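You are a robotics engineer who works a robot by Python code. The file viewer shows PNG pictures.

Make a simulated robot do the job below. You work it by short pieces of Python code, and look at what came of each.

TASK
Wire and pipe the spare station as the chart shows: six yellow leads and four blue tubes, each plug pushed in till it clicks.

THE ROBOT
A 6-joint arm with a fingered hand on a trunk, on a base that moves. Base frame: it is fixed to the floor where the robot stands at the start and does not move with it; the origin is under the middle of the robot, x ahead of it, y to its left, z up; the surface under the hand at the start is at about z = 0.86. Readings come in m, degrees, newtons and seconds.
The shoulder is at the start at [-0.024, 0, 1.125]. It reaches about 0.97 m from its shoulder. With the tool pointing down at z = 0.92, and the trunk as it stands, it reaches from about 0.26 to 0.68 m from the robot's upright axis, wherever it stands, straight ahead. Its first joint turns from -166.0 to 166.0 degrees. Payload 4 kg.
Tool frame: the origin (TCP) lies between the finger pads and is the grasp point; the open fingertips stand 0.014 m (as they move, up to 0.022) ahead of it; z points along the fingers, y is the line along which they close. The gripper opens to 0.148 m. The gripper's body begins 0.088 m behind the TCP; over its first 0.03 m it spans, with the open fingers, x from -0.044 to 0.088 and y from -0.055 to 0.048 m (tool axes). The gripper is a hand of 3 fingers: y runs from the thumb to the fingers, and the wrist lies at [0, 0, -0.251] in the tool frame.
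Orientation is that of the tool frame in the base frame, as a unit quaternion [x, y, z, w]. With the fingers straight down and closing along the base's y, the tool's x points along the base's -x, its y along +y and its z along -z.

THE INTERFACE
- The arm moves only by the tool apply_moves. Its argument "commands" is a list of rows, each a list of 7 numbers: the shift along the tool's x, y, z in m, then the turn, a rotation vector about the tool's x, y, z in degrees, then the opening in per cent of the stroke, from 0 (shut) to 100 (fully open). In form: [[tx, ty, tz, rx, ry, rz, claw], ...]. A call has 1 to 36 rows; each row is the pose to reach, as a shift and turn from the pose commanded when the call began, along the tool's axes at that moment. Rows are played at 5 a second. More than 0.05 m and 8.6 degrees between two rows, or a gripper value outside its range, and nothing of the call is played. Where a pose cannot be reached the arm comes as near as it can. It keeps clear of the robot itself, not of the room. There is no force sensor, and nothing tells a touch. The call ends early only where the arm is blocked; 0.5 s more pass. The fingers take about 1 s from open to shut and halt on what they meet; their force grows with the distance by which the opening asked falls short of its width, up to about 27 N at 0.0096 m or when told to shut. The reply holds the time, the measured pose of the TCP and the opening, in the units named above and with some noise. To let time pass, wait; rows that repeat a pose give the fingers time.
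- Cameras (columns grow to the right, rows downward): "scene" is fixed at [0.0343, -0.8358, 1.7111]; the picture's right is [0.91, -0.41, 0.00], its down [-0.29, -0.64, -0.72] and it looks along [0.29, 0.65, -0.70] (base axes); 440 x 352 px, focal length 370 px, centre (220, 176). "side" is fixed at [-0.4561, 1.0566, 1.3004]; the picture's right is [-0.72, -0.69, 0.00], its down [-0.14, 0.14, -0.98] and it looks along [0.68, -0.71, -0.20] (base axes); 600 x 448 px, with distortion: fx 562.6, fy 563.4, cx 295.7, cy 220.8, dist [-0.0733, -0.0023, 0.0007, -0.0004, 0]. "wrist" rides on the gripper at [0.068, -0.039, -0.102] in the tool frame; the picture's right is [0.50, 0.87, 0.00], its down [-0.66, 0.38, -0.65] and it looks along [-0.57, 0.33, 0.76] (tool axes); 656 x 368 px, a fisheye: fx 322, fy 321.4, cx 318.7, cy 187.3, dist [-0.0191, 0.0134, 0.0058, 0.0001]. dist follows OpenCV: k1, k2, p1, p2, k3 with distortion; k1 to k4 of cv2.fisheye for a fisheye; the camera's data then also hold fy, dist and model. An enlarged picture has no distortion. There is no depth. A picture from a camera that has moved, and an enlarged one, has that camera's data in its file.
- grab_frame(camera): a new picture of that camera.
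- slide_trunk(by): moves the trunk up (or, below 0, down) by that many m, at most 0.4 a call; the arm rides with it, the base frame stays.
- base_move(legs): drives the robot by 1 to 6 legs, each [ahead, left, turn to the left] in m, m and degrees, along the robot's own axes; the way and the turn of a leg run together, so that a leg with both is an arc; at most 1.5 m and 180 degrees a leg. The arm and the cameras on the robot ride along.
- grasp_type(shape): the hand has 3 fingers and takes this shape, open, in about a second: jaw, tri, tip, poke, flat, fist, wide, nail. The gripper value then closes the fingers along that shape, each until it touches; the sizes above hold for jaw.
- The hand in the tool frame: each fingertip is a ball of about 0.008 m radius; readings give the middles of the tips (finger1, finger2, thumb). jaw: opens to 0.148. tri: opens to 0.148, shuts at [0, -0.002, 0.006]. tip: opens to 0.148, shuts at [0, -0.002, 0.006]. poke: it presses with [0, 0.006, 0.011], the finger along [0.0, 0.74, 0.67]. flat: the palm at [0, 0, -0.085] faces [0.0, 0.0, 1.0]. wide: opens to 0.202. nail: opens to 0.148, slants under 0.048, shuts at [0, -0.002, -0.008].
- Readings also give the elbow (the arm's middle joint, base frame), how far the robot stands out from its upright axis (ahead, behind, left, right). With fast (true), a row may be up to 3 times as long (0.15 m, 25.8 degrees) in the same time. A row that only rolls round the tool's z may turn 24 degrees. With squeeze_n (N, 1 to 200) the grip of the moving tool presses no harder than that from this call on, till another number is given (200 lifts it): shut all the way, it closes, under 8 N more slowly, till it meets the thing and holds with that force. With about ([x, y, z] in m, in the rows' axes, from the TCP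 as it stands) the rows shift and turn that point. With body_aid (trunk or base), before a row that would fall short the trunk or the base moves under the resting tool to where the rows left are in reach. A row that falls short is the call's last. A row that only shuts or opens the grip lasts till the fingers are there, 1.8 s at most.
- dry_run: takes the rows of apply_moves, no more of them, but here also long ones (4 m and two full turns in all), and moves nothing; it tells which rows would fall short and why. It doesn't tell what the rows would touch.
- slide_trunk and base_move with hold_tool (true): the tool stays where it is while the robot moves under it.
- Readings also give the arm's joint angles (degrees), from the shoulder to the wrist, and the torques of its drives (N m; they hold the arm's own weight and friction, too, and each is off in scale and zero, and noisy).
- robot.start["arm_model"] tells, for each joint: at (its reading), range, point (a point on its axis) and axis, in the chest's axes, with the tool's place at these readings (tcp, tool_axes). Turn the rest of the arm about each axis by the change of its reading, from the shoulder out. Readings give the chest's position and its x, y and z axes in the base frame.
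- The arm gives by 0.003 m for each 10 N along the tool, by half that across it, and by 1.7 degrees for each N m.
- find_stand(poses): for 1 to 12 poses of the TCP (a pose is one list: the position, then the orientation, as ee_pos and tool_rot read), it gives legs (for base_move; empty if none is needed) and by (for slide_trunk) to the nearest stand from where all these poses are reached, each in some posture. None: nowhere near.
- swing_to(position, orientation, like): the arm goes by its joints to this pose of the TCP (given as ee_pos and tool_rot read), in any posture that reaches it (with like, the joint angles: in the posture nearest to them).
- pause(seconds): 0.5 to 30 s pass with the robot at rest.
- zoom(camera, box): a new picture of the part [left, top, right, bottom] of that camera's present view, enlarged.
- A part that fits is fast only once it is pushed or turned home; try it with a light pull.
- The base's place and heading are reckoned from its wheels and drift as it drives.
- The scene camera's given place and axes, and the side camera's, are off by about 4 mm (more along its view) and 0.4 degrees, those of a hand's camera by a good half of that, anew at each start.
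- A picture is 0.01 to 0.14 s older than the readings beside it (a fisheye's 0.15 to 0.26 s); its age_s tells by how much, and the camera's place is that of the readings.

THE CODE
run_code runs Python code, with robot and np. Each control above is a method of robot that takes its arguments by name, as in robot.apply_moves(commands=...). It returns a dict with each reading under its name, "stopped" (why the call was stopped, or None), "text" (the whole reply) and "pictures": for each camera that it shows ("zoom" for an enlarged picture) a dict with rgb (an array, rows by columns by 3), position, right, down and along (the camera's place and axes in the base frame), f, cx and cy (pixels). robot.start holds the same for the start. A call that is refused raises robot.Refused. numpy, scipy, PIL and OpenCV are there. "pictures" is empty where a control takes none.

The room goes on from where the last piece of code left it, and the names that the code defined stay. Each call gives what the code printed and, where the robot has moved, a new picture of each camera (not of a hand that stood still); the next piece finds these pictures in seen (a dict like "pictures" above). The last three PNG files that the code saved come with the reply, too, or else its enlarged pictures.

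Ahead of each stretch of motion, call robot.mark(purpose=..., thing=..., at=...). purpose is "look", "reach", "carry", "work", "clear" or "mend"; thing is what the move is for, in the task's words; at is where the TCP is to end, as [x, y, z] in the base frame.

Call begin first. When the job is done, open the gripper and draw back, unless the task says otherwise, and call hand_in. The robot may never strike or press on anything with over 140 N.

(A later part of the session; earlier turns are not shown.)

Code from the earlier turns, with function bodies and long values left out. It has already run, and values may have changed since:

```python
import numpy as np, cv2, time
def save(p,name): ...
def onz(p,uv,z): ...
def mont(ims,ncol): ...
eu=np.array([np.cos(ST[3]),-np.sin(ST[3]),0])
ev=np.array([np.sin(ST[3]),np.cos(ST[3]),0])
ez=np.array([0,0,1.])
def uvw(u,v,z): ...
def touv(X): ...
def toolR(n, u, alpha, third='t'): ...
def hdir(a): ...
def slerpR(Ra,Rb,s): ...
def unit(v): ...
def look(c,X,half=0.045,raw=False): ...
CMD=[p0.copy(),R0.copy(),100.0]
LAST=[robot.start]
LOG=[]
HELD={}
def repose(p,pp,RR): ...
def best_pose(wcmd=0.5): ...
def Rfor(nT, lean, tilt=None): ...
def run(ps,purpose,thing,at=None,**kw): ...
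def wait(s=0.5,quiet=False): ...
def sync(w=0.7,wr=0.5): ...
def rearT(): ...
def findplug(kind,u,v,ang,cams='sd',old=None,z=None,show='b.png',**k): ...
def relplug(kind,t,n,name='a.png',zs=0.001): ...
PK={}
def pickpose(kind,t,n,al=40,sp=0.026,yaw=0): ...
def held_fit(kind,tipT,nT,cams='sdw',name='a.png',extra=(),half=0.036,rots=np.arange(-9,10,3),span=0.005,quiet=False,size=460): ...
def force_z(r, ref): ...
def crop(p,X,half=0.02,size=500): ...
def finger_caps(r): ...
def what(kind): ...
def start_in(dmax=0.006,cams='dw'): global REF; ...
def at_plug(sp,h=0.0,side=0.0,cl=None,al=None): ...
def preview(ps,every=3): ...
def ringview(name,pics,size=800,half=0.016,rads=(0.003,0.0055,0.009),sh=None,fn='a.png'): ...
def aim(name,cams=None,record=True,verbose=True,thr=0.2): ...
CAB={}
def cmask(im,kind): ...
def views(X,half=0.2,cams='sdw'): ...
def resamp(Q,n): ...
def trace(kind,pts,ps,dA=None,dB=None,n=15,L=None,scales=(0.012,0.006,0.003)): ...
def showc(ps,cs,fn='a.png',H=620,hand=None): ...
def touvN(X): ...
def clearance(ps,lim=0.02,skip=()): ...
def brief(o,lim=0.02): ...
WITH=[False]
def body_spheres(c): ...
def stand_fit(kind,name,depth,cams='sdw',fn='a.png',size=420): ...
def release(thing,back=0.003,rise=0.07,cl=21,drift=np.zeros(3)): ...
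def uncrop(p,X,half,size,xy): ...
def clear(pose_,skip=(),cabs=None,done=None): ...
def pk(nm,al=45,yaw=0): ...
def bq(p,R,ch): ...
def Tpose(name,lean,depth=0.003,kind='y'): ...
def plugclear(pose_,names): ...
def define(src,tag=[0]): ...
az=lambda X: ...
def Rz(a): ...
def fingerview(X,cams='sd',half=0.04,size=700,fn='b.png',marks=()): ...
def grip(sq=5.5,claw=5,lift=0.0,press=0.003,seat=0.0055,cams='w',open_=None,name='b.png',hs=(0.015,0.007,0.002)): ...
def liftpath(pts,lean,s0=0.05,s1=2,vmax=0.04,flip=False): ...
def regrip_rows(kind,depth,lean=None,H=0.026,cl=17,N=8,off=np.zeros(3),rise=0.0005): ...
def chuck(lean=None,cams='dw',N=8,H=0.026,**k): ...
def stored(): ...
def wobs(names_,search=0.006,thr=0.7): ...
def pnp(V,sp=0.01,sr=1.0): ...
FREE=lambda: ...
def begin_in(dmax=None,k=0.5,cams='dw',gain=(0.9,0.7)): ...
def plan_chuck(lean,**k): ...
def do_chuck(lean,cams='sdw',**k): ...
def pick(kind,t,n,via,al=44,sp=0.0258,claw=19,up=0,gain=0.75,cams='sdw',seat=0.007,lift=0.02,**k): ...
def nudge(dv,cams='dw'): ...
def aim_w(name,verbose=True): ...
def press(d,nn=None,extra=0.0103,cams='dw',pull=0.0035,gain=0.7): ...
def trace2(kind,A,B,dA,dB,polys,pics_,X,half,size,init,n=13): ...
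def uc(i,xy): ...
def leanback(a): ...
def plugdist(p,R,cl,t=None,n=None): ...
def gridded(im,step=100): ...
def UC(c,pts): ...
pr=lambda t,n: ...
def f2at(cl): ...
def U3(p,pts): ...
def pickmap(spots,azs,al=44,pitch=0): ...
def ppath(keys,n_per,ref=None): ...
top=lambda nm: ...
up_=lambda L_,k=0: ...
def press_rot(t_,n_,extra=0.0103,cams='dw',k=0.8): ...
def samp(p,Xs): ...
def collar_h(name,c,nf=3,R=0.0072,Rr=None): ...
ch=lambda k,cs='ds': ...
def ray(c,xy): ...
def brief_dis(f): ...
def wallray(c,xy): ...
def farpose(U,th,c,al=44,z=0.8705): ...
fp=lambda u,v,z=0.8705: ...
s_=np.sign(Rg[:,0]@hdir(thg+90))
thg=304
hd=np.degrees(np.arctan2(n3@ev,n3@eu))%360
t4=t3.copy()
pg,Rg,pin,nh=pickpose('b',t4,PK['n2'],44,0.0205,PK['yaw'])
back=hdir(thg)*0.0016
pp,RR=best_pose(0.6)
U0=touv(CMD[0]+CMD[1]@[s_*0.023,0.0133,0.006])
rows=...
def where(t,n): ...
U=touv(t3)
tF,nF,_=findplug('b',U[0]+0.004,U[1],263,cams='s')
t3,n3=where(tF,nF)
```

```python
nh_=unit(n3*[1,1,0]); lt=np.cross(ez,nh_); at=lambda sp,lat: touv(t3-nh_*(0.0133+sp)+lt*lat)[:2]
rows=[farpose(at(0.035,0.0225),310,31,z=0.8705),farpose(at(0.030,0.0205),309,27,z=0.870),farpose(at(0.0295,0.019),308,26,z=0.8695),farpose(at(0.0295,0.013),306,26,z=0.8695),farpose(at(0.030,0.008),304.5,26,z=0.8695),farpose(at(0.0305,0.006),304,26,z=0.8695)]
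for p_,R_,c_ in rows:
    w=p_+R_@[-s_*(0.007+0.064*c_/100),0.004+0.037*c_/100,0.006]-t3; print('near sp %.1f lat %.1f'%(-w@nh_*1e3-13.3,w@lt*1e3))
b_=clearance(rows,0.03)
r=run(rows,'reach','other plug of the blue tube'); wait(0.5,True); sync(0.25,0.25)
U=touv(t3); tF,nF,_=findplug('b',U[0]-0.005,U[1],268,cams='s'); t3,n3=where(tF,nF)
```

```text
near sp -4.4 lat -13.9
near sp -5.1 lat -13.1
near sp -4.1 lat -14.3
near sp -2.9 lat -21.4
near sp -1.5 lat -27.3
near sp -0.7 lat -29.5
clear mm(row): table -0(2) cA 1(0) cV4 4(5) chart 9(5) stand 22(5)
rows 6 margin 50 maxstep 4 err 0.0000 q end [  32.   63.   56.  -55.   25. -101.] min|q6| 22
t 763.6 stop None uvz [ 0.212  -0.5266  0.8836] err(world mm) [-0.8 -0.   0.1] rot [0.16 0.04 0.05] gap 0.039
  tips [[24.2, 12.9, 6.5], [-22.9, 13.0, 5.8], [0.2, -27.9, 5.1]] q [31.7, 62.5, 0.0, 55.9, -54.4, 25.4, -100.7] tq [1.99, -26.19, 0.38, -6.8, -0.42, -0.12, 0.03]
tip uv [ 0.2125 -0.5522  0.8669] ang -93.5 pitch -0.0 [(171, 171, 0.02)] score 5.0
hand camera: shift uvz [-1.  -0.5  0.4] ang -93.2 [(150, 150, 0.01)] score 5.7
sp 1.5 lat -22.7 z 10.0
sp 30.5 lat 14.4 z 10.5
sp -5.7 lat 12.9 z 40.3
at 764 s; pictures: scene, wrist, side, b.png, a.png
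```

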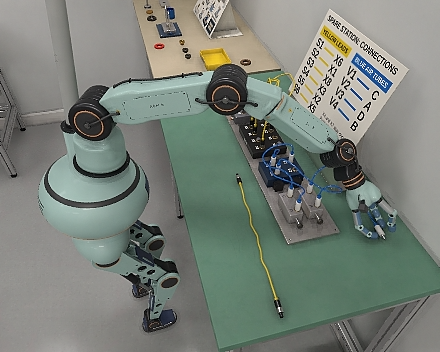

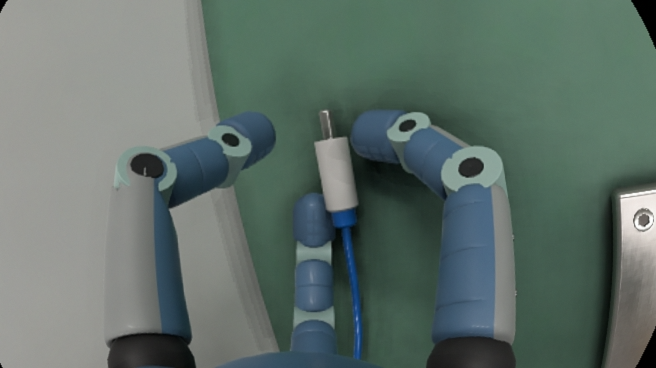

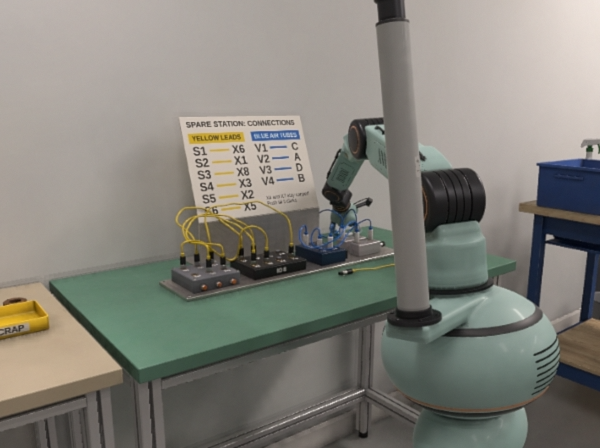

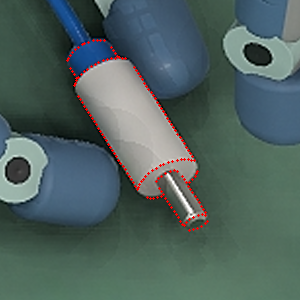

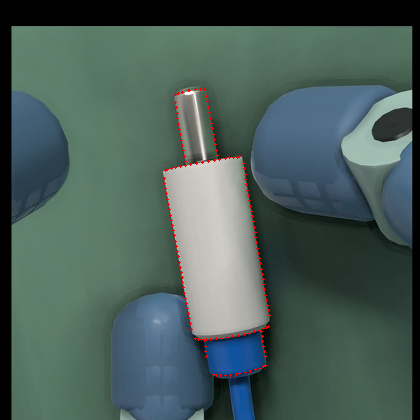

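```python
nh_=unit(n3*[1,1,0]); p0,R0=CMD[0].copy(),CMD[1].copy(); ref=LOG[-1]; R1=toolR(hdir(302),ez,44,'t')
rows=[(p0-ez*0.0023,slerpR(R0,R1,0.6),26),(p0-ez*0.005-nh_*0.002,R1,5),(p0-ez*0.007-nh_*0.0035,R1,5),(p0-ez*0.0088-nh_*0.0035,R1,5),(p0-ez*0.0103-nh_*0.0035,R1,5)]
r=run(rows,'reach','other plug of the blue tube',squeeze_n=5.5); print('table force',force_z(r,ref)); wait(0.5,True)
X=uvw(0.212,-0.525,0.867); p=look('s',X,0.06); save(gridded(crop(p,X,0.05,800)),'a.png'); print(LAST[0]['fingertips'])
```

```text
rows 5 margin 52 maxstep 1 err 0.0000 q end [ 31.  64.  54. -56.  27. -98.] min|q6| 27
t 765.6 stop None uvz [ 0.2124 -0.5228  0.8749] err(world mm) [-0.3  0.3  1.8] rot [0.09 0.03 0.26] gap 0.0167
  tips [[13.9, 4.0, 5.7], [-13.4, 5.3, 4.9], [-0.6, -11.6, 3.9]] q [31.0, 63.6, 0.0, 55.0, -55.7, 27.0, -97.9] tq [1.6, -23.55, 0.09, -5.48, -0.18, -0.04, -0.02]
table force [-0.2  0.5  3.4]
[[0.0139, 0.004, 0.0057], [-0.0125, 0.0041, 0.0047], [-0.0006, -0.0116, 0.0039]]
at 766 s; pictures: scene, wrist, side, a.png
```

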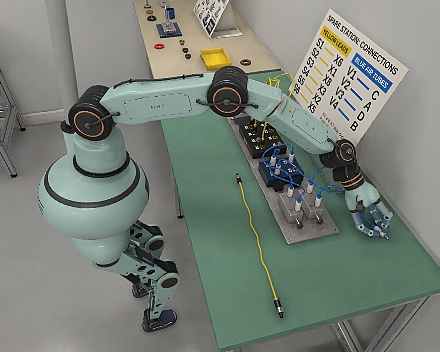

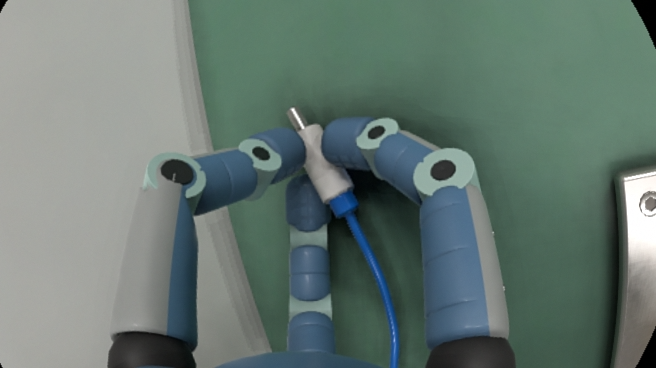

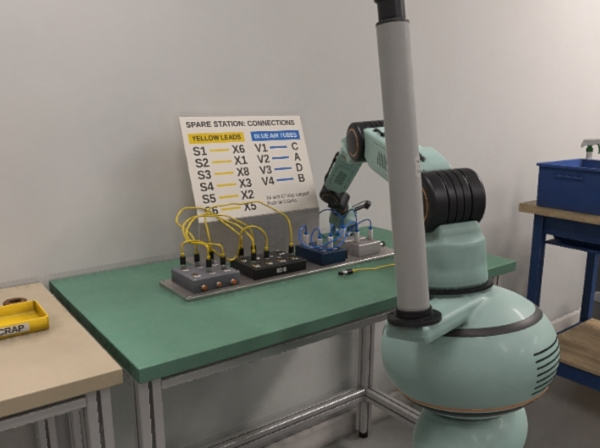

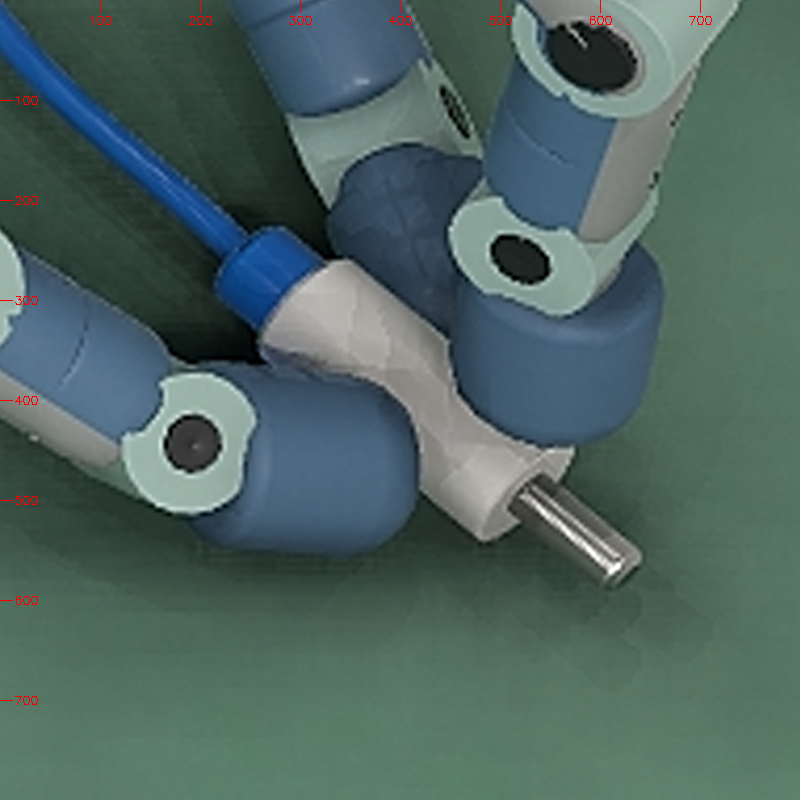

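```python
a_=onz(p,uncrop(p,X,0.05,800,(625,570)),0.867); b_=onz(p,uncrop(p,X,0.05,800,(250,255)),0.867); n_=unit(a_-b_); print(touv(a_),np.degrees(np.arctan2(n_@ev,n_@eu)))
pp,RR=best_pose(0.6); HELD['kind']='b'; out=held_fit('b',RR.T@(a_-pp),RR.T@n_,cams='sw',name='b.png',size=600)
leans('V2',[230,240,250,260],[255,270])
```

```text
[ 0.22314284 -0.55249717  0.867     ] -72.1362178759273
tip [  8.2 -16.4  26.9] alpha 43.6 side 13.5 tilt 89.6 sp 19.7 off [ 0.5 -2.2 -2.3] [(132, 132, 0.01), (135, 135, 0.08)] score [4.8, 4.9] shifts [[0.8, 0.4, 0.4], [-0.0, -0.0, 0.0]]
lean 230 ([38.0, 32.0, 115.0, 97.0, 38.0, -157.0], 15) cV1 -2 cV3 2 V 5 pV1 9 sol 14 cV4 15 pV3 19
lean 240 ([40.0, 34.0, 109.0, 84.0, 44.0, -154.0], 18) cV1 -6 cV3 1 V 5 cV4 8 pV1 13 sol 13 pV3 20 pV4 21
lean 250 ([41.0, 37.0, 102.0, 74.0, 51.0, -152.0], 20) cV1 -11 cV4 1 cV3 3 V 5 sol 13 pV4 15 pV1 16 pC 20
lean 260 ([42.0, 41.0, 95.0, 65.0, 58.0, -151.0], 21) cV1 -12 cV4 -6 V 5 cV3 7 pV4 12 sol 13 pV1 18 pC 21 cA 21
chuck 255 cV4 1 cV3 8 pV1 11 V 15 cV1 18 pV3 20 sol 21 | high cV4 7 pV1 12
chuck 270 cV4 8 cV3 11 V 15 pV1 18 pV4 18 pV3 18 sol 21 | high
at 766 s; pictures: b.png
```

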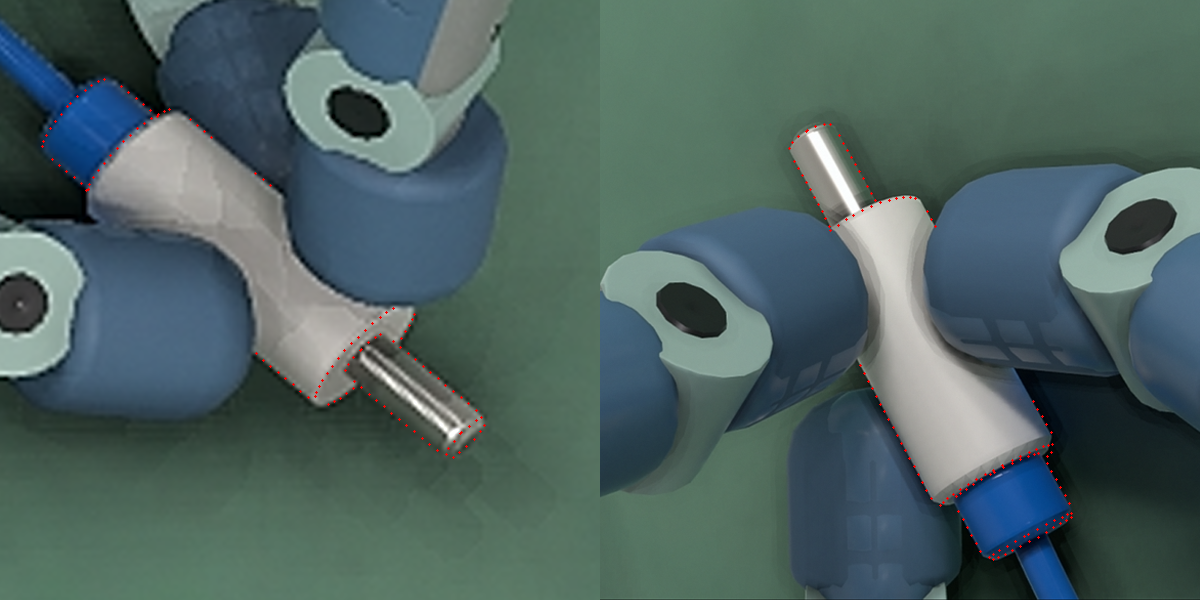

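```python
WITH[0]=True; c0=CMD[0]+CMD[1]@rearT(); print(touv(c0))
for L_ in (228,236):
    keys=[(c0+ez*0.022-eu*0.002,CMD[1].copy()),(uvw(0.185,-0.492,0.95),Rhand(299,38,121)),(uvw(0.145,-0.462,1.035),Rhand(288,22,115)),(uvw(0.095,-0.41,1.10),Rhand(268,3,120)),(uvw(0.06,-0.335,1.10),Rhand(250,20,245)),(uvw(0.057,-0.275,1.055),Rhand(L_+5,37,L_+8))]
    ps=carryk('V2',L_,keys,above=0.03,back=0.003,dry=True)
```

```text
[ 0.20518765 -0.50294301  0.86654579]
rows 22 margin 16 maxstep 13 err 0.0000 q end [  37.   30.  116.   98.   37. -156.] min|q6| 28
clear mm(row): cV1 -10(20) cV4 -7(20) chart 2(0) cA 3(0) table 4(0) V 7(21) cV3 10(21) pV1 11(21) stand 16(0)
forearm mm(row): A 21(0) | last elbow [-0.274 -0.217  1.406] wrist [-0.109 -0.33   1.122]
0 tip [ 0.221 -0.554  0.884] nose az -72 pitch -0 hand lean 122/46 low 0.873 cam [ 0.123 -0.519  0.998]
3 tip [ 0.183 -0.533  0.97 ] nose az -77 pitch -14 hand lean 120/32 low 0.966 cam [ 0.098 -0.518  1.097]
6 tip [ 0.124 -0.491  1.038] nose az -93 pitch -31 hand lean 110/15 low 1.043 cam [ 0.053 -0.495  1.174]
9 tip [ 0.073 -0.432  1.062] nose az -113 pitch -46 hand lean 202/2 low 1.074 cam [ 0.002 -0.454  1.196]
12 tip [ 0.043 -0.354  1.052] nose az -136 pitch -63 hand lean 245/19 low 1.064 cam [-0.045 -0.396  1.171]
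15 tip [ 0.04  -0.276  1.011] nose az 172 pitch -72 hand lean 240/36 low 1.020 cam [-0.066 -0.326  1.111]
18 tip [ 0.056 -0.264  0.967] nose az 148 pitch -86 hand lean 209/43 low 0.976 cam [-0.079 -0.274  1.039]
21 tip [ 0.062 -0.26   0.914] nose az 8 pitch nan hand lean 202/45 low 0.922 cam [-0.078 -0.259  0.978]
rows 22 margin 19 maxstep 12 err 0.0000 q end [  39.   32.  111.   88.   42. -153.] min|q6| 28
clear mm(row): cV1 -10(21) cV4 -9(20) chart 2(0) cA 2(0) table 4(0) V 7(21) cV3 8(21) pV1 13(21) stand 16(0)
forearm mm(row): A 20(0) | last elbow [-0.269 -0.229  1.397] wrist [-0.097 -0.353  1.122]
0 tip [ 0.221 -0.554  0.883] nose az -72 pitch -0 hand lean 122/46 low 0.872 cam [ 0.123 -0.519  0.997]
3 tip [ 0.186 -0.535  0.966] nose az -77 pitch -14 hand lean 120/33 low 0.962 cam [ 0.1   -0.519  1.093]
6 tip [ 0.13  -0.495  1.033] nose az -91 pitch -30 hand lean 111/16 low 1.037 cam [ 0.058 -0.498  1.169]
9 tip [ 0.079 -0.442  1.063] nose az -110 pitch -44 hand lean 136/2 low 1.074 cam [ 0.009 -0.461  1.199]
12 tip [ 0.046 -0.37   1.054] nose az -130 pitch -60 hand lean 242/15 low 1.066 cam [-0.04  -0.406  1.176]
15 tip [ 0.04  -0.283  1.015] nose az -176 pitch -72 hand lean 247/34 low 1.025 cam [-0.058 -0.345  1.117]
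18 tip [ 0.056 -0.264  0.968] nose az 153 pitch -85 hand lean 218/43 low 0.977 cam [-0.076 -0.296  1.041]
21 tip [ 0.062 -0.26   0.914] nose az 44 pitch nan hand lean 210/45 low 0.922 cam [-0.076 -0.278  0.978]
at 766 s; pictures: none, as the robot has not moved
```

```python
for L_ in (252,258):
    Rf=Rfor(HELD['n'],L_); Rm=Rhand(272,3,120)
    keys=[(c0+ez*0.022-eu*0.003-ev*0.001,CMD[1].copy()),(uvw(0.185,-0.494,0.95),Rhand(299,38,121)),(uvw(0.145,-0.462,1.035),Rhand(289,22,115)),(uvw(0.095,-0.41,1.10),Rm),(uvw(0.062,-0.335,1.10),slerpR(Rm,Rf,0.5)),(uvw(0.058,-0.272,1.05),slerpR(Rm,Rf,0.92))]
    ps=carryk('V2',L_,keys,above=0.03,back=0.003,dry=True)
```

```text
rows 19 margin 22 maxstep 13 err 0.0000 q end [  41.   37.  101.   71.   53. -150.] min|q6| 28
clear mm(row): cV4 -6(17) cV1 -2(18) chart 3(0) cA 3(0) table 4(0) V 7(18) cV3 9(18) stand 17(0) pV1 17(18)
forearm mm(row): A 21(0) | last elbow [-0.255 -0.249  1.375] wrist [-0.065 -0.394  1.122]
0 tip [ 0.22  -0.554  0.884] nose az -72 pitch -0 hand lean 122/46 low 0.873 cam [ 0.122 -0.52   0.998]
3 tip [ 0.184 -0.535  0.97 ] nose az -77 pitch -14 hand lean 120/32 low 0.966 cam [ 0.099 -0.52   1.097]
6 tip [ 0.124 -0.49   1.039] nose az -92 pitch -31 hand lean 109/15 low 1.045 cam [ 0.055 -0.496  1.177]
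9 tip [ 0.073 -0.425  1.06 ] nose az -109 pitch -48 hand lean 219/4 low 1.073 cam [-0.    -0.455  1.192]
12 tip [ 0.054 -0.347  1.05 ] nose az -112 pitch -68 hand lean 229/24 low 1.062 cam [-0.049 -0.397  1.153]
15 tip [ 0.058 -0.271  0.986] nose az -118 pitch -88 hand lean 226/43 low 0.996 cam [-0.068 -0.327  1.055]
18 tip [ 0.062 -0.26   0.914] nose az 69 pitch nan hand lean 226/45 low 0.922 cam [-0.066 -0.316  0.978]
rows 19 margin 22 maxstep 13 err 0.0000 q end [  42.   39.   96.   66.   57. -150.] min|q6| 27
clear mm(row): cV4 -9(17) cV1 -2(18) chart 3(0) cA 3(0) table 4(0) V 7(18) cV3 12(18) stand 16(0) pV1 18(18) pV4 20(18)
forearm mm(row): A 21(0) | last elbow [-0.249 -0.256  1.365] wrist [-0.051 -0.406  1.122]
0 tip [ 0.22  -0.554  0.884] nose az -72 pitch -0 hand lean 122/46 low 0.872 cam [ 0.122 -0.52   0.997]
3 tip [ 0.185 -0.536  0.968] nose az -77 pitch -14 hand lean 120/32 low 0.964 cam [ 0.1   -0.521  1.095]
6 tip [ 0.126 -0.492  1.037] nose az -91 pitch -31 hand lean 109/15 low 1.042 cam [ 0.056 -0.497  1.174]
9 tip [ 0.075 -0.428  1.061] nose az -108 pitch -47 hand lean 216/3 low 1.073 cam [ 0.003 -0.458  1.193]
12 tip [ 0.054 -0.347  1.05 ] nose az -111 pitch -68 hand lean 234/24 low 1.062 cam [-0.044 -0.404  1.154]
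15 tip [ 0.058 -0.271  0.985] nose az -115 pitch -88 hand lean 232/43 low 0.994 cam [-0.062 -0.339  1.053]
18 tip [ 0.062 -0.26   0.914] nose az 72 pitch nan hand lean 232/45 low 0.922 cam [-0.06  -0.329  0.978]
at 766 s; pictures: none, as the robot has not moved
```

```python
L_=254; Rf=Rfor(HELD['n'],L_)
keys=[(c0+ez*0.022-eu*0.003-ev*0.001,CMD[1].copy()),(uvw(0.185,-0.494,0.95),Rhand(299,38,121)),(uvw(0.145,-0.462,1.035),Rhand(289,22,115)),(uvw(0.095,-0.41,1.10),Rm),(uvw(0.062,-0.335,1.10),slerpR(Rm,Rf,0.5)),(uvw(0.058,-0.272,1.05),slerpR(Rm,Rf,0.92))]
r=carryk('V2',L_,keys,h=0.009,above=0.03,back=0.003,cams='dw',vmax=0.032)
ps_=views(uvw(0.08,-0.32,0.97),0.18,'sd'); showc(ps_,[],'b.png',H=600)
```

```text
rows 20 margin 22 maxstep 13 err 0.0000 q end [  41.   37.   99.   69.   54. -150.] min|q6| 27
t 770.5 stop None uvz [ 0.059  -0.2665  0.9493] err(world mm) [-0.5 -0.2  1.9] rot [ 0.01  0.37 -0.01] gap 0.0167
  tips [[13.9, 4.5, 4.5], [-12.7, 5.2, 5.2], [0.2, -11.5, 3.8]] q [41.6, 37.1, 0.0, 99.1, 68.4, 54.4, -149.5] tq [0.9, -19.85, -0.07, -5.67, 0.5, 0.4, 0.07]
tip [  5.9 -15.8  28.7] alpha 44.3 side 9.9 tilt 3.6 sp 20.1 off [ 0.2 -0.9 -0.9] [(135, 135, 0.03), (107, 125, 0.07)] score [3.2, 3.3] shifts [[0.7, 0.5, 0.4], [0.0, -0.0, -0.0]]
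[('d', 0.38, [0.2, 0.2, 0.1], [3.0, -0.1, 10.1]), ('w', 0.96, [-0.4, 0.7, -0.4], [3.0, -1.0, 10.2])]
tip - socket (u,v,z mm) [ 3.66 -0.26  9.83] sd [0.3  0.15 0.2 ]
at 771 s; pictures: scene, wrist, side, a.png, b.png
```

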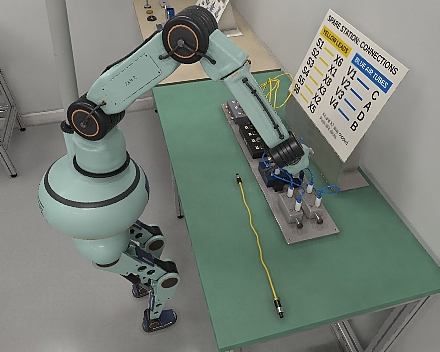

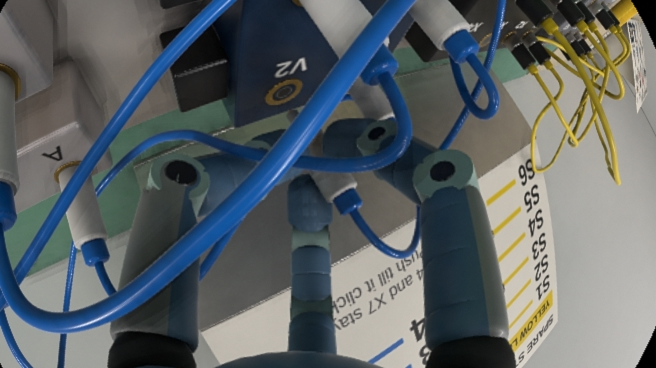

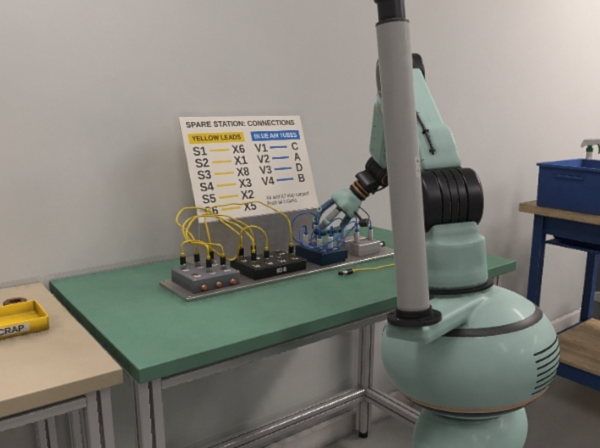

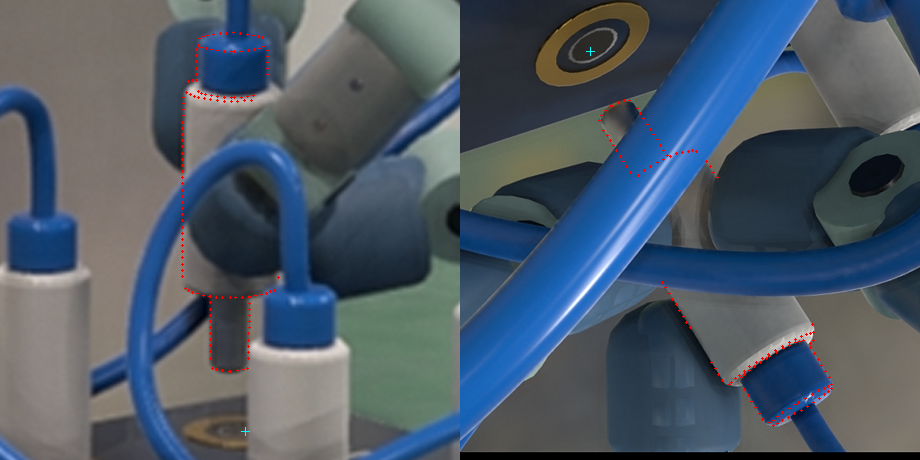

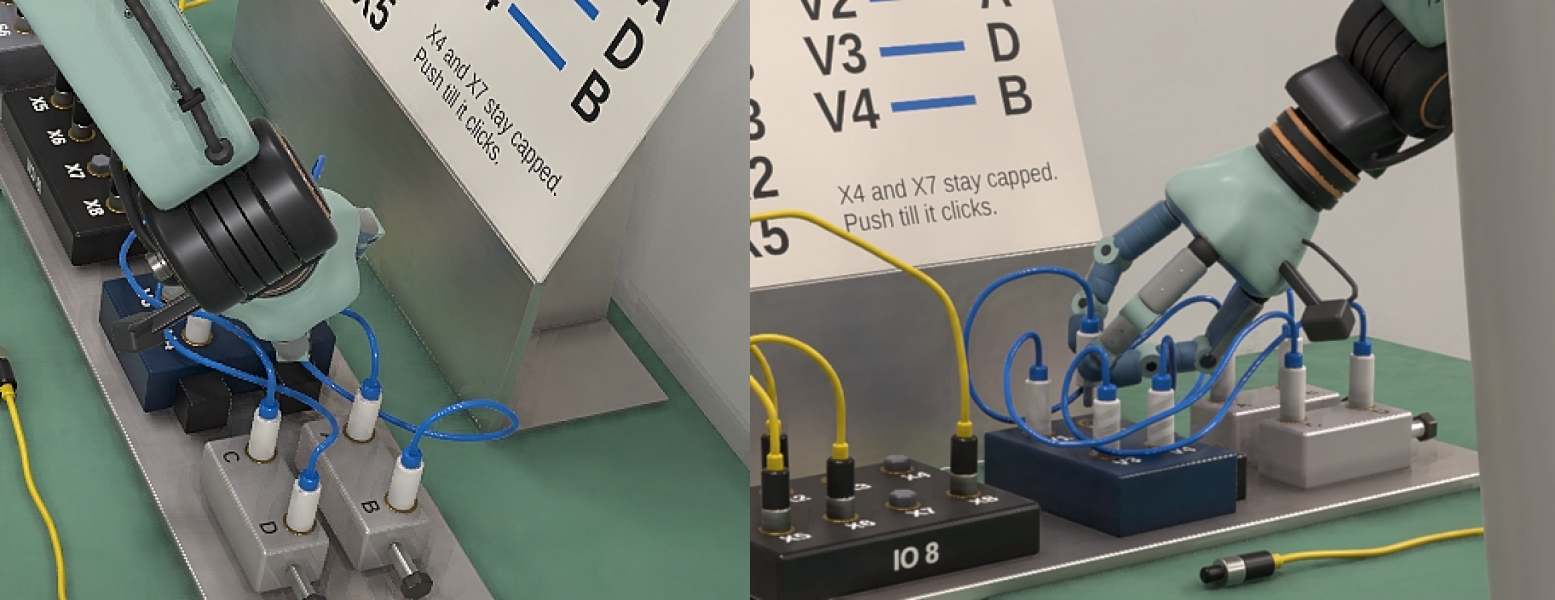

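```python
square(h=0.0033,cams='dw')
```

```text
rows 2 margin 25 maxstep 2 err 0.0000 q end [  42.   39.   97.   67.   56. -146.] min|q6| 56
t 771.7 stop None uvz [ 0.0574 -0.2664  0.9415] err(world mm) [0.5 0.8 0.2] rot [ 0.15 -0.25  0.14] gap 0.0162
  tips [[13.9, 4.5, 4.5], [-12.7, 5.2, 5.2], [0.2, -11.5, 3.8]] q [41.9, 38.8, 0.0, 97.4, 66.9, 56.5, -146.6] tq [1.53, -19.73, 0.01, -5.59, 0.57, 0.66, 0.09]
tip [  5.8 -15.7  28.8] alpha 43.3 side 9.3 tilt 1.6 sp 20.0 off [ 0.4 -1.1 -1.1] [(128, 132, 0.1), (122, 131, 0.11)] score [3.8, 3.0] shifts [[1.1, 0.7, 0.7], [-0.0, 0.0, 0.0]]
[('d', 0.34, [0.2, 0.2, 0.0], [0.6, 1.5, 3.5]), ('w', 0.88, [-0.6, 0.5, -0.9], [0.4, 0.6, 3.7])]
tip - socket (u,v,z mm) [1.01 0.96 3.3 ] sd [0.3  0.15 0.19]
at 772 s; pictures: scene, wrist, side, a.png
```

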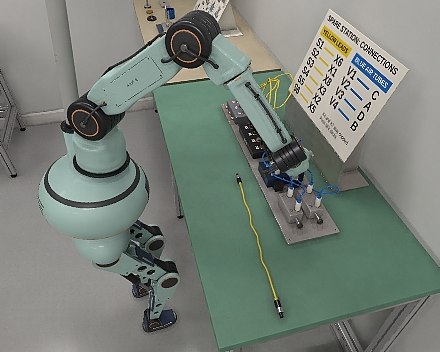

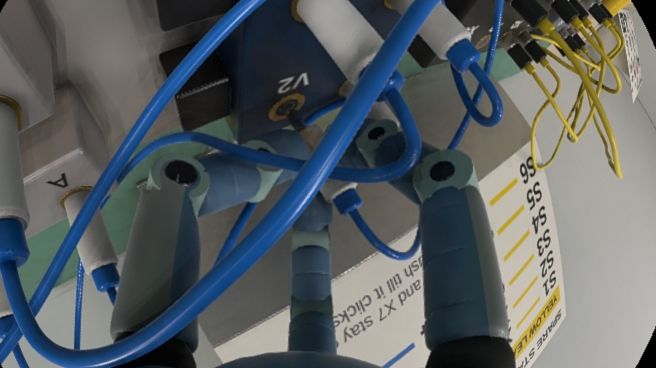

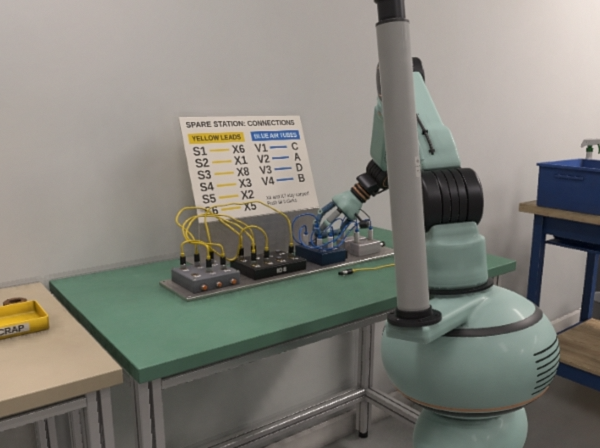

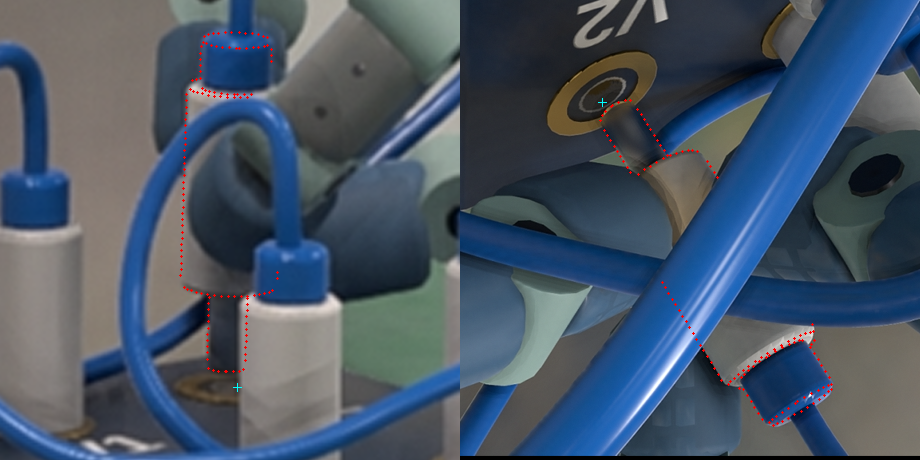

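```python
d,nn=begin_in(dmax=0.005,cams='dw',k=0.7,gain=(0.92,0.92))
```

```text
rows 7 margin 26 maxstep 2 err 0.0000 q end [  42.   40.   97.   66.   56. -146.] min|q6| 56
t 773.7 stop None uvz [ 0.0566 -0.2678  0.935 ] err(world mm) [-0.2  0.   1.9] rot [ 0.04 -0.08 -0.12] gap 0.0158
  tips [[13.2, 5.8, 5.3], [-12.7, 5.2, 5.2], [0.2, -11.5, 3.8]] q [41.7, 39.6, 0.0, 96.8, 66.0, 56.0, -145.6] tq [1.02, -18.51, -0.04, -4.44, 0.25, -0.1, 0.04]
force [-1.1  0.2  4.1]
tip [  5.8 -15.6  27.5] alpha 45.3 side 9.5 tilt 1.7 sp 19.1 off [ 0.5 -0.9 -1. ] [(109, 134, 0.02), (90, 133, 0.08)] score [2.3, 2.6] shifts [[1.4, 0.9, 1.4], [-0.0, 0.0, 0.0]]
[('d', 0.32, [0.4, 0.3, 0.1], [-1.1, 0.1, -2.5]), ('w', 0.18, [-0.7, 0.3, -1.3], [-1.5, -0.8, -2.5])]
tip - socket (u,v,z mm) [-1.18 -0.18 -2.6 ] sd [0.65 0.72 0.36]
depth 2.83 top leans (u,v deg) [0.3 1.1] [(113, 131, 0.1), (76, 109, 0.1)] [[-0.0, -0.0, 0.0], [-0.1, 0.2, -1.2]]
at 774 s; pictures: scene, wrist, side, a.png
```

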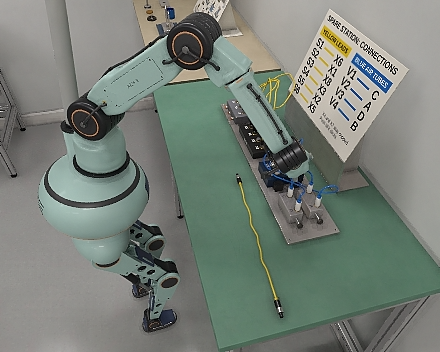

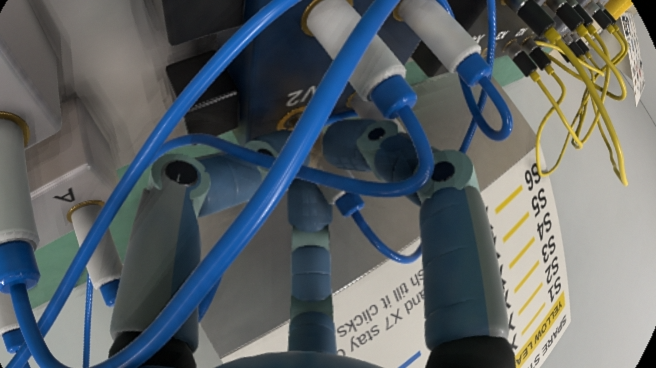

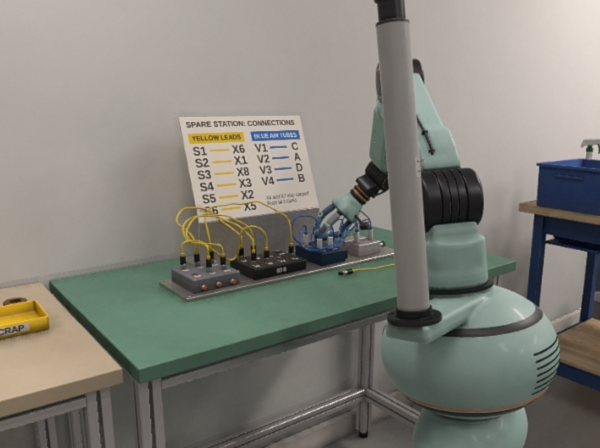

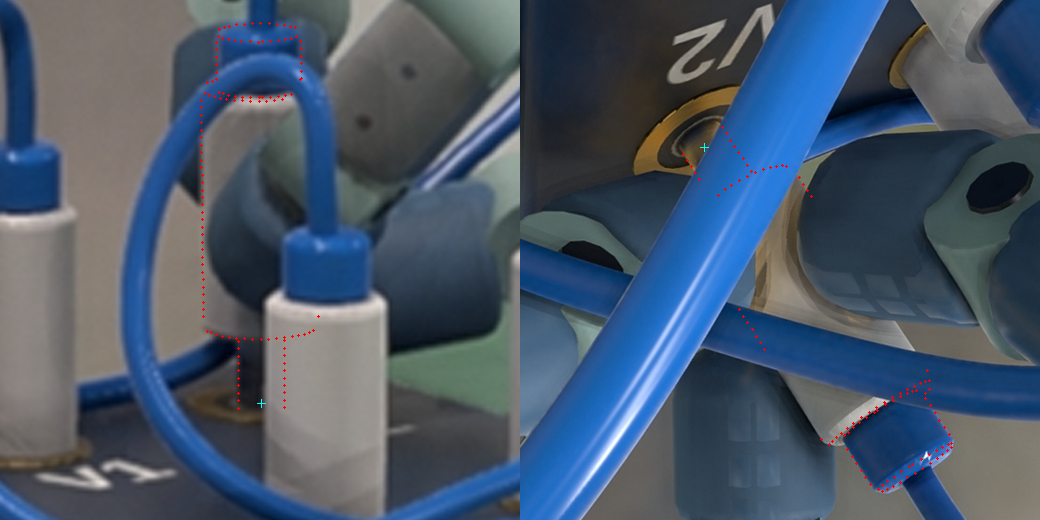

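```python
CAB.pop('A',None)
ps=stand_up(268,H=0.025,dry=True); print(stored())
for p_,R_,c_ in ps: print(touv(p_).round(4),c_,brief(clear((p_,R_,c_)),0.012))
```

```text
g0 [-0.4  8.4  5. ] h0 18.8
rows 10 margin 27 maxstep 8 err 0.0000 q end [  24.   36.   83.    4.   54. -105.] min|q6| 50
clear mm(row): cV4 -10(4) cV1 -9(0) V -1(0) cV3 -0(0) sol 5(0) pV4 13(0) pV1 15(4) pC 16(0) cyl 19(0) pV3 19(11)
0.0010189476890602124
[ 0.0568 -0.2678  0.9342] 16 cV1 -8 cV4 -1 V -1 cV3 -0 sol 6
[ 0.0575 -0.2674  0.9372] 16 cV1 -3 cV4 3 V 3 cV3 5 sol 9
[ 0.0583 -0.2665  0.9405] 16 cV4 1 V 7 cV1 8 cV3 11
[ 0.0592 -0.2651  0.9438] 16 cV4 -6
[ 0.06   -0.2637  0.946 ] 16 cV4 -9
[ 0.0605 -0.263   0.9466] 12.3 cV4 -3
[ 0.061  -0.2624  0.947 ] 12.3 cV4 2
[ 0.0614 -0.2619  0.9473] 12.3 cV4 7
[ 0.0617 -0.2615  0.9474] 12.3 cV4 10
[ 0.062  -0.2613  0.9475] 12.3
at 774 s; pictures: none, as the robot has not moved
```

```python
d,nn=stand_up(268,H=0.025,cams='sdw')
```

```text
g0 [-0.4  8.4  5. ] h0 18.8
rows 10 margin 27 maxstep 8 err 0.0000 q end [  24.   36.   83.    4.   54. -105.] min|q6| 50
t 776.3 stop None uvz [ 0.0614 -0.2606  0.9475] err(world mm) [-0.5  0.8 -0. ] rot [-0.11  0.01  0.06] gap 0.0179
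  tips [[14.2, 8.6, 6.1], [-15.3, 7.9, 5.7], [0.2, -17.4, 6.1]] q [23.8, 36.0, 0.0, 83.6, 3.6, 53.5, -104.7] tq [0.31, -21.49, 0.37, -6.4, 0.14, 0.12, 0.05]
depth 0.67 top leans (u,v deg) [-0.7 -0.3] [(97, 141, 0.12), (26, 76, 0.07), (69, 146, 0.17)] [[-0.0, 0.0, 0.0], [-0.0, -0.0, 0.0], [-1.9, -2.1, -0.8]]
axis in hand [0.1 0.8]
at 776 s; pictures: scene, wrist, side, a.png
```

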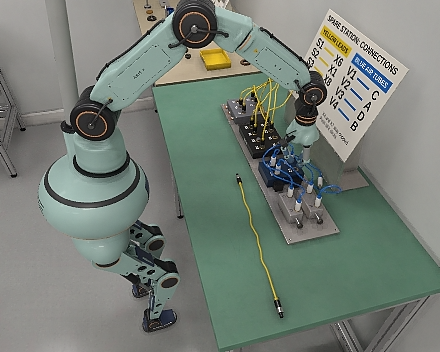

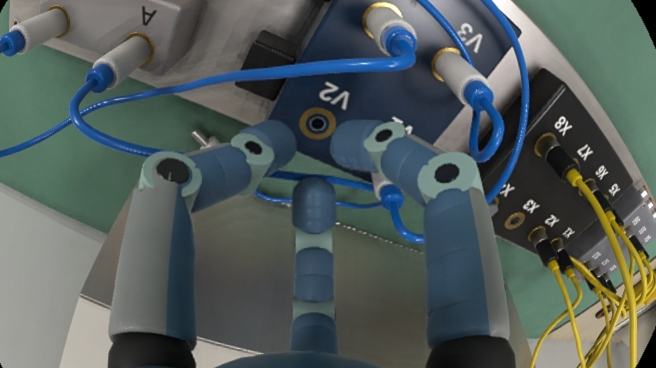

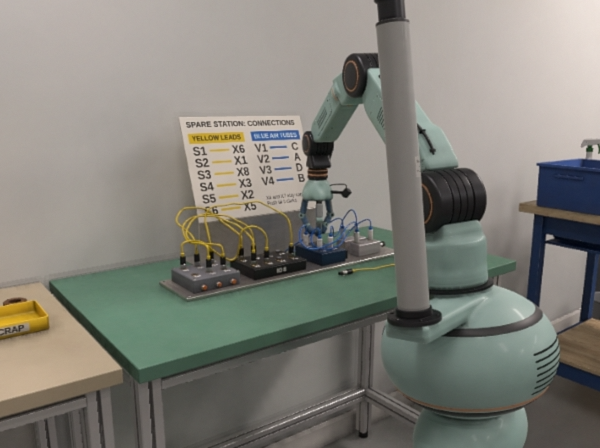

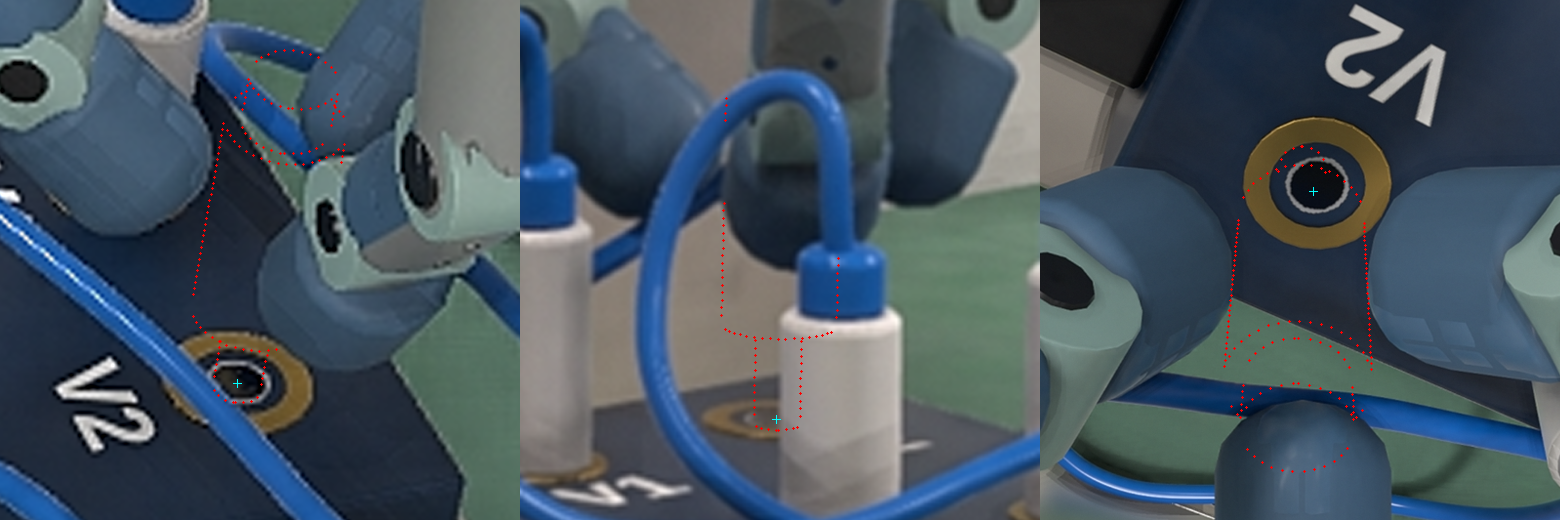

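```python
wait(0.6,True)
Xv=uvw(0.1,-0.28,0.90); TP={c:look(c,Xv,0.15) for c in 'sd'}
save(mont([gridded(crop(TP[c],Xv,0.13,950)) for c in 'sd'],2),'a.png')
pw=views(Xv,0.1,'w')[0]; save(gridded(pw['rgb']),'b.png'); print(pw['rgb'].shape)
```

```text
(656, 656, 3)
at 777 s; pictures: scene, wrist, side, a.png, b.png
```

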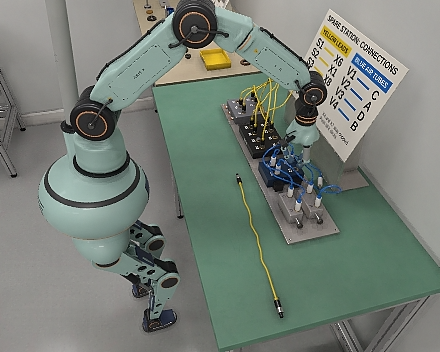

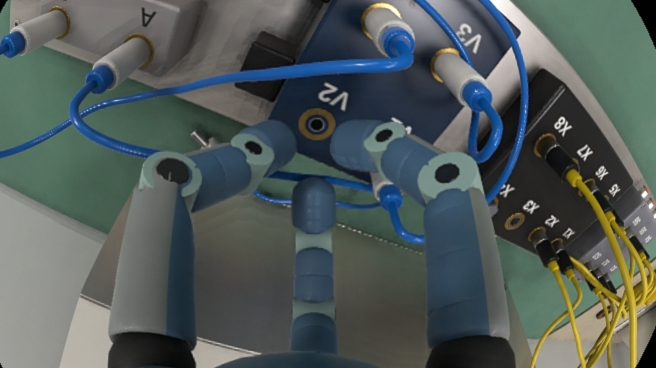

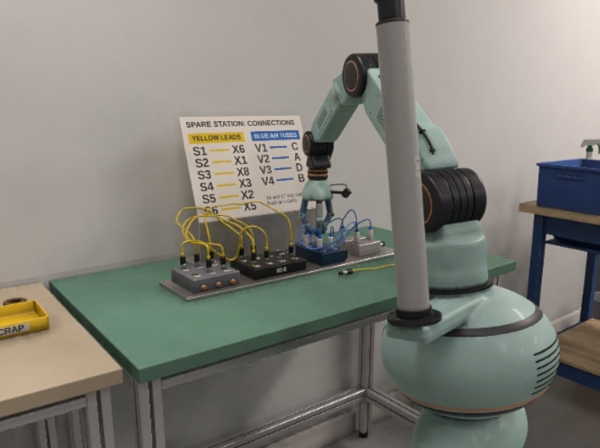

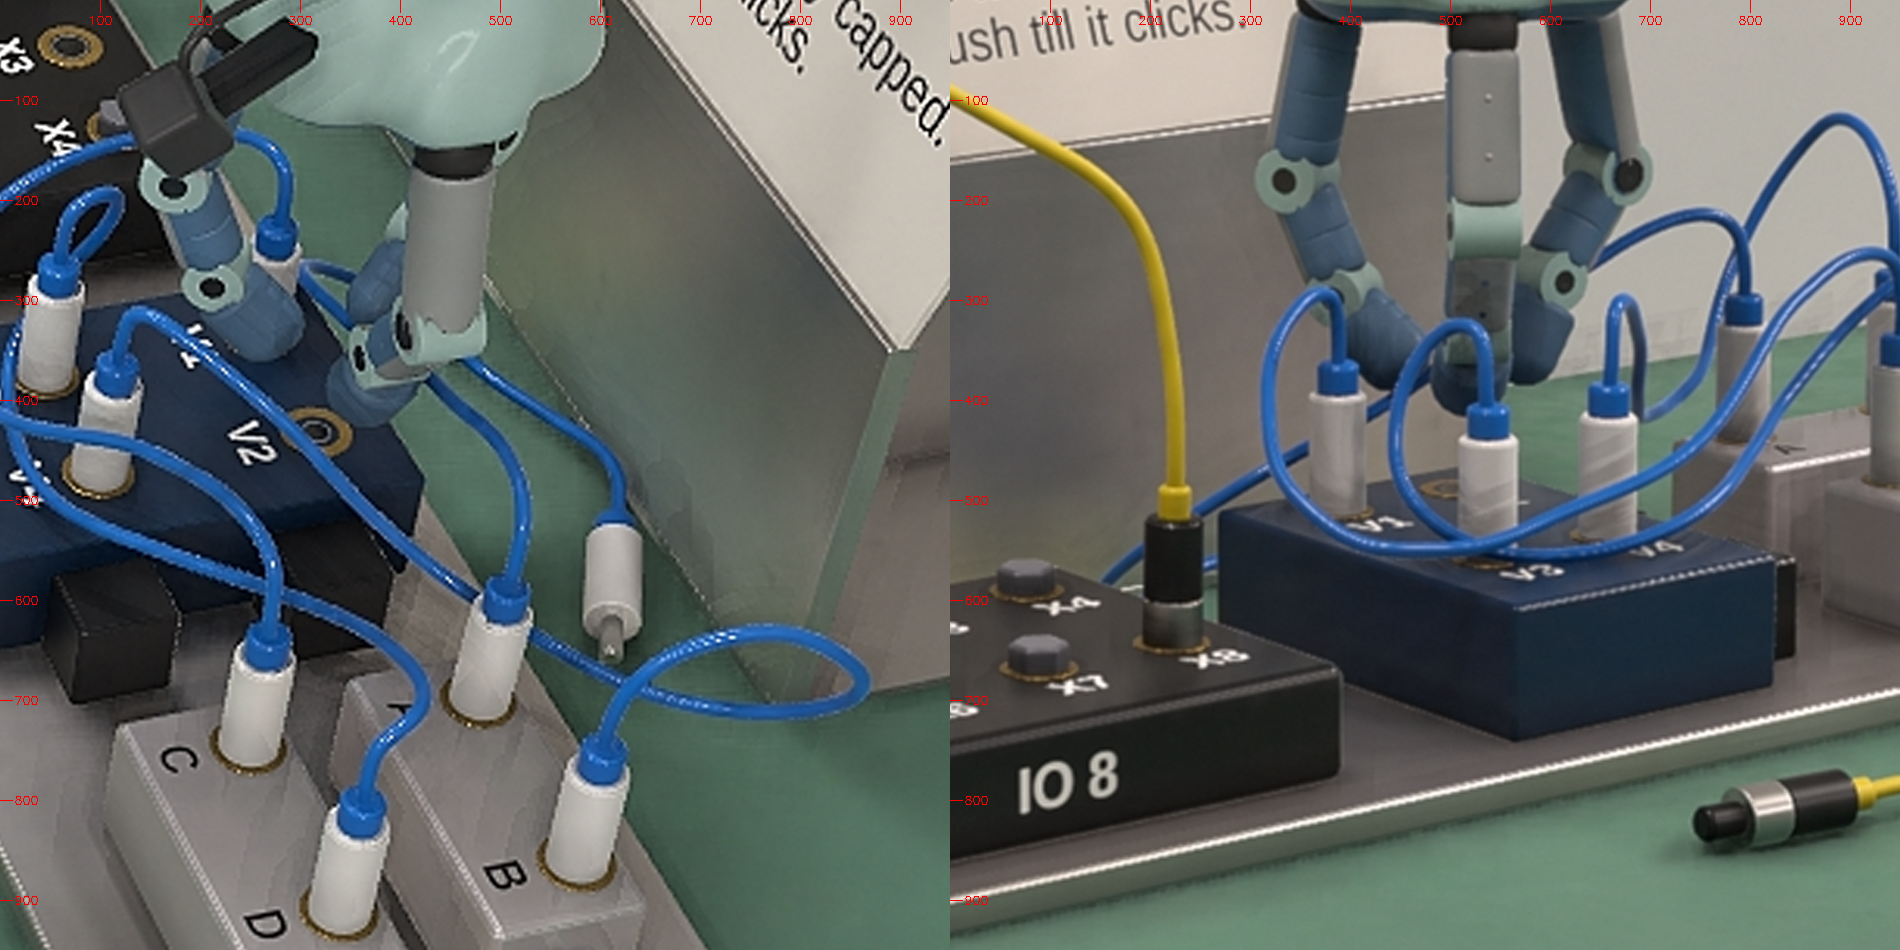

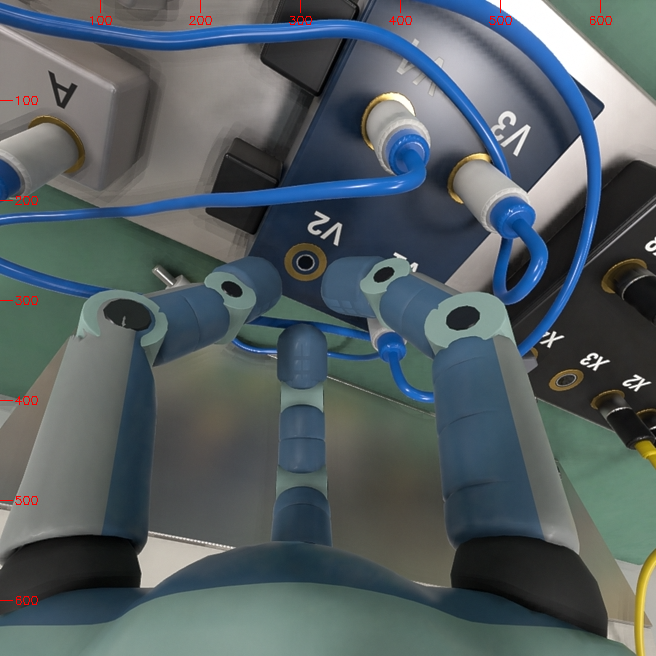

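```python
tF,nF,_=fromcrop('b',TP['s'],Xv,0.13,950,(609,655),(618,520),cams='s')
pp,RR=best_pose(0.6); pw=repose(look('w',uvw(0.11,-0.23,0.89),0.12),pp,RR); TP['w']=pw
save(mont([gridded(crop(pw,Xv,0.13,950)),gridded(crop(look('d',uvw(0.11,-0.19,0.89),0.06),uvw(0.11,-0.19,0.89),0.05,950))],2),'a.png')
```

```text
tip uv [ 0.125  -0.3238  0.867 ] ang -117.3 pitch 0.0 [(165, 167, 0.02)] score 4.7
at 777 s; pictures: b.png, a.png
```

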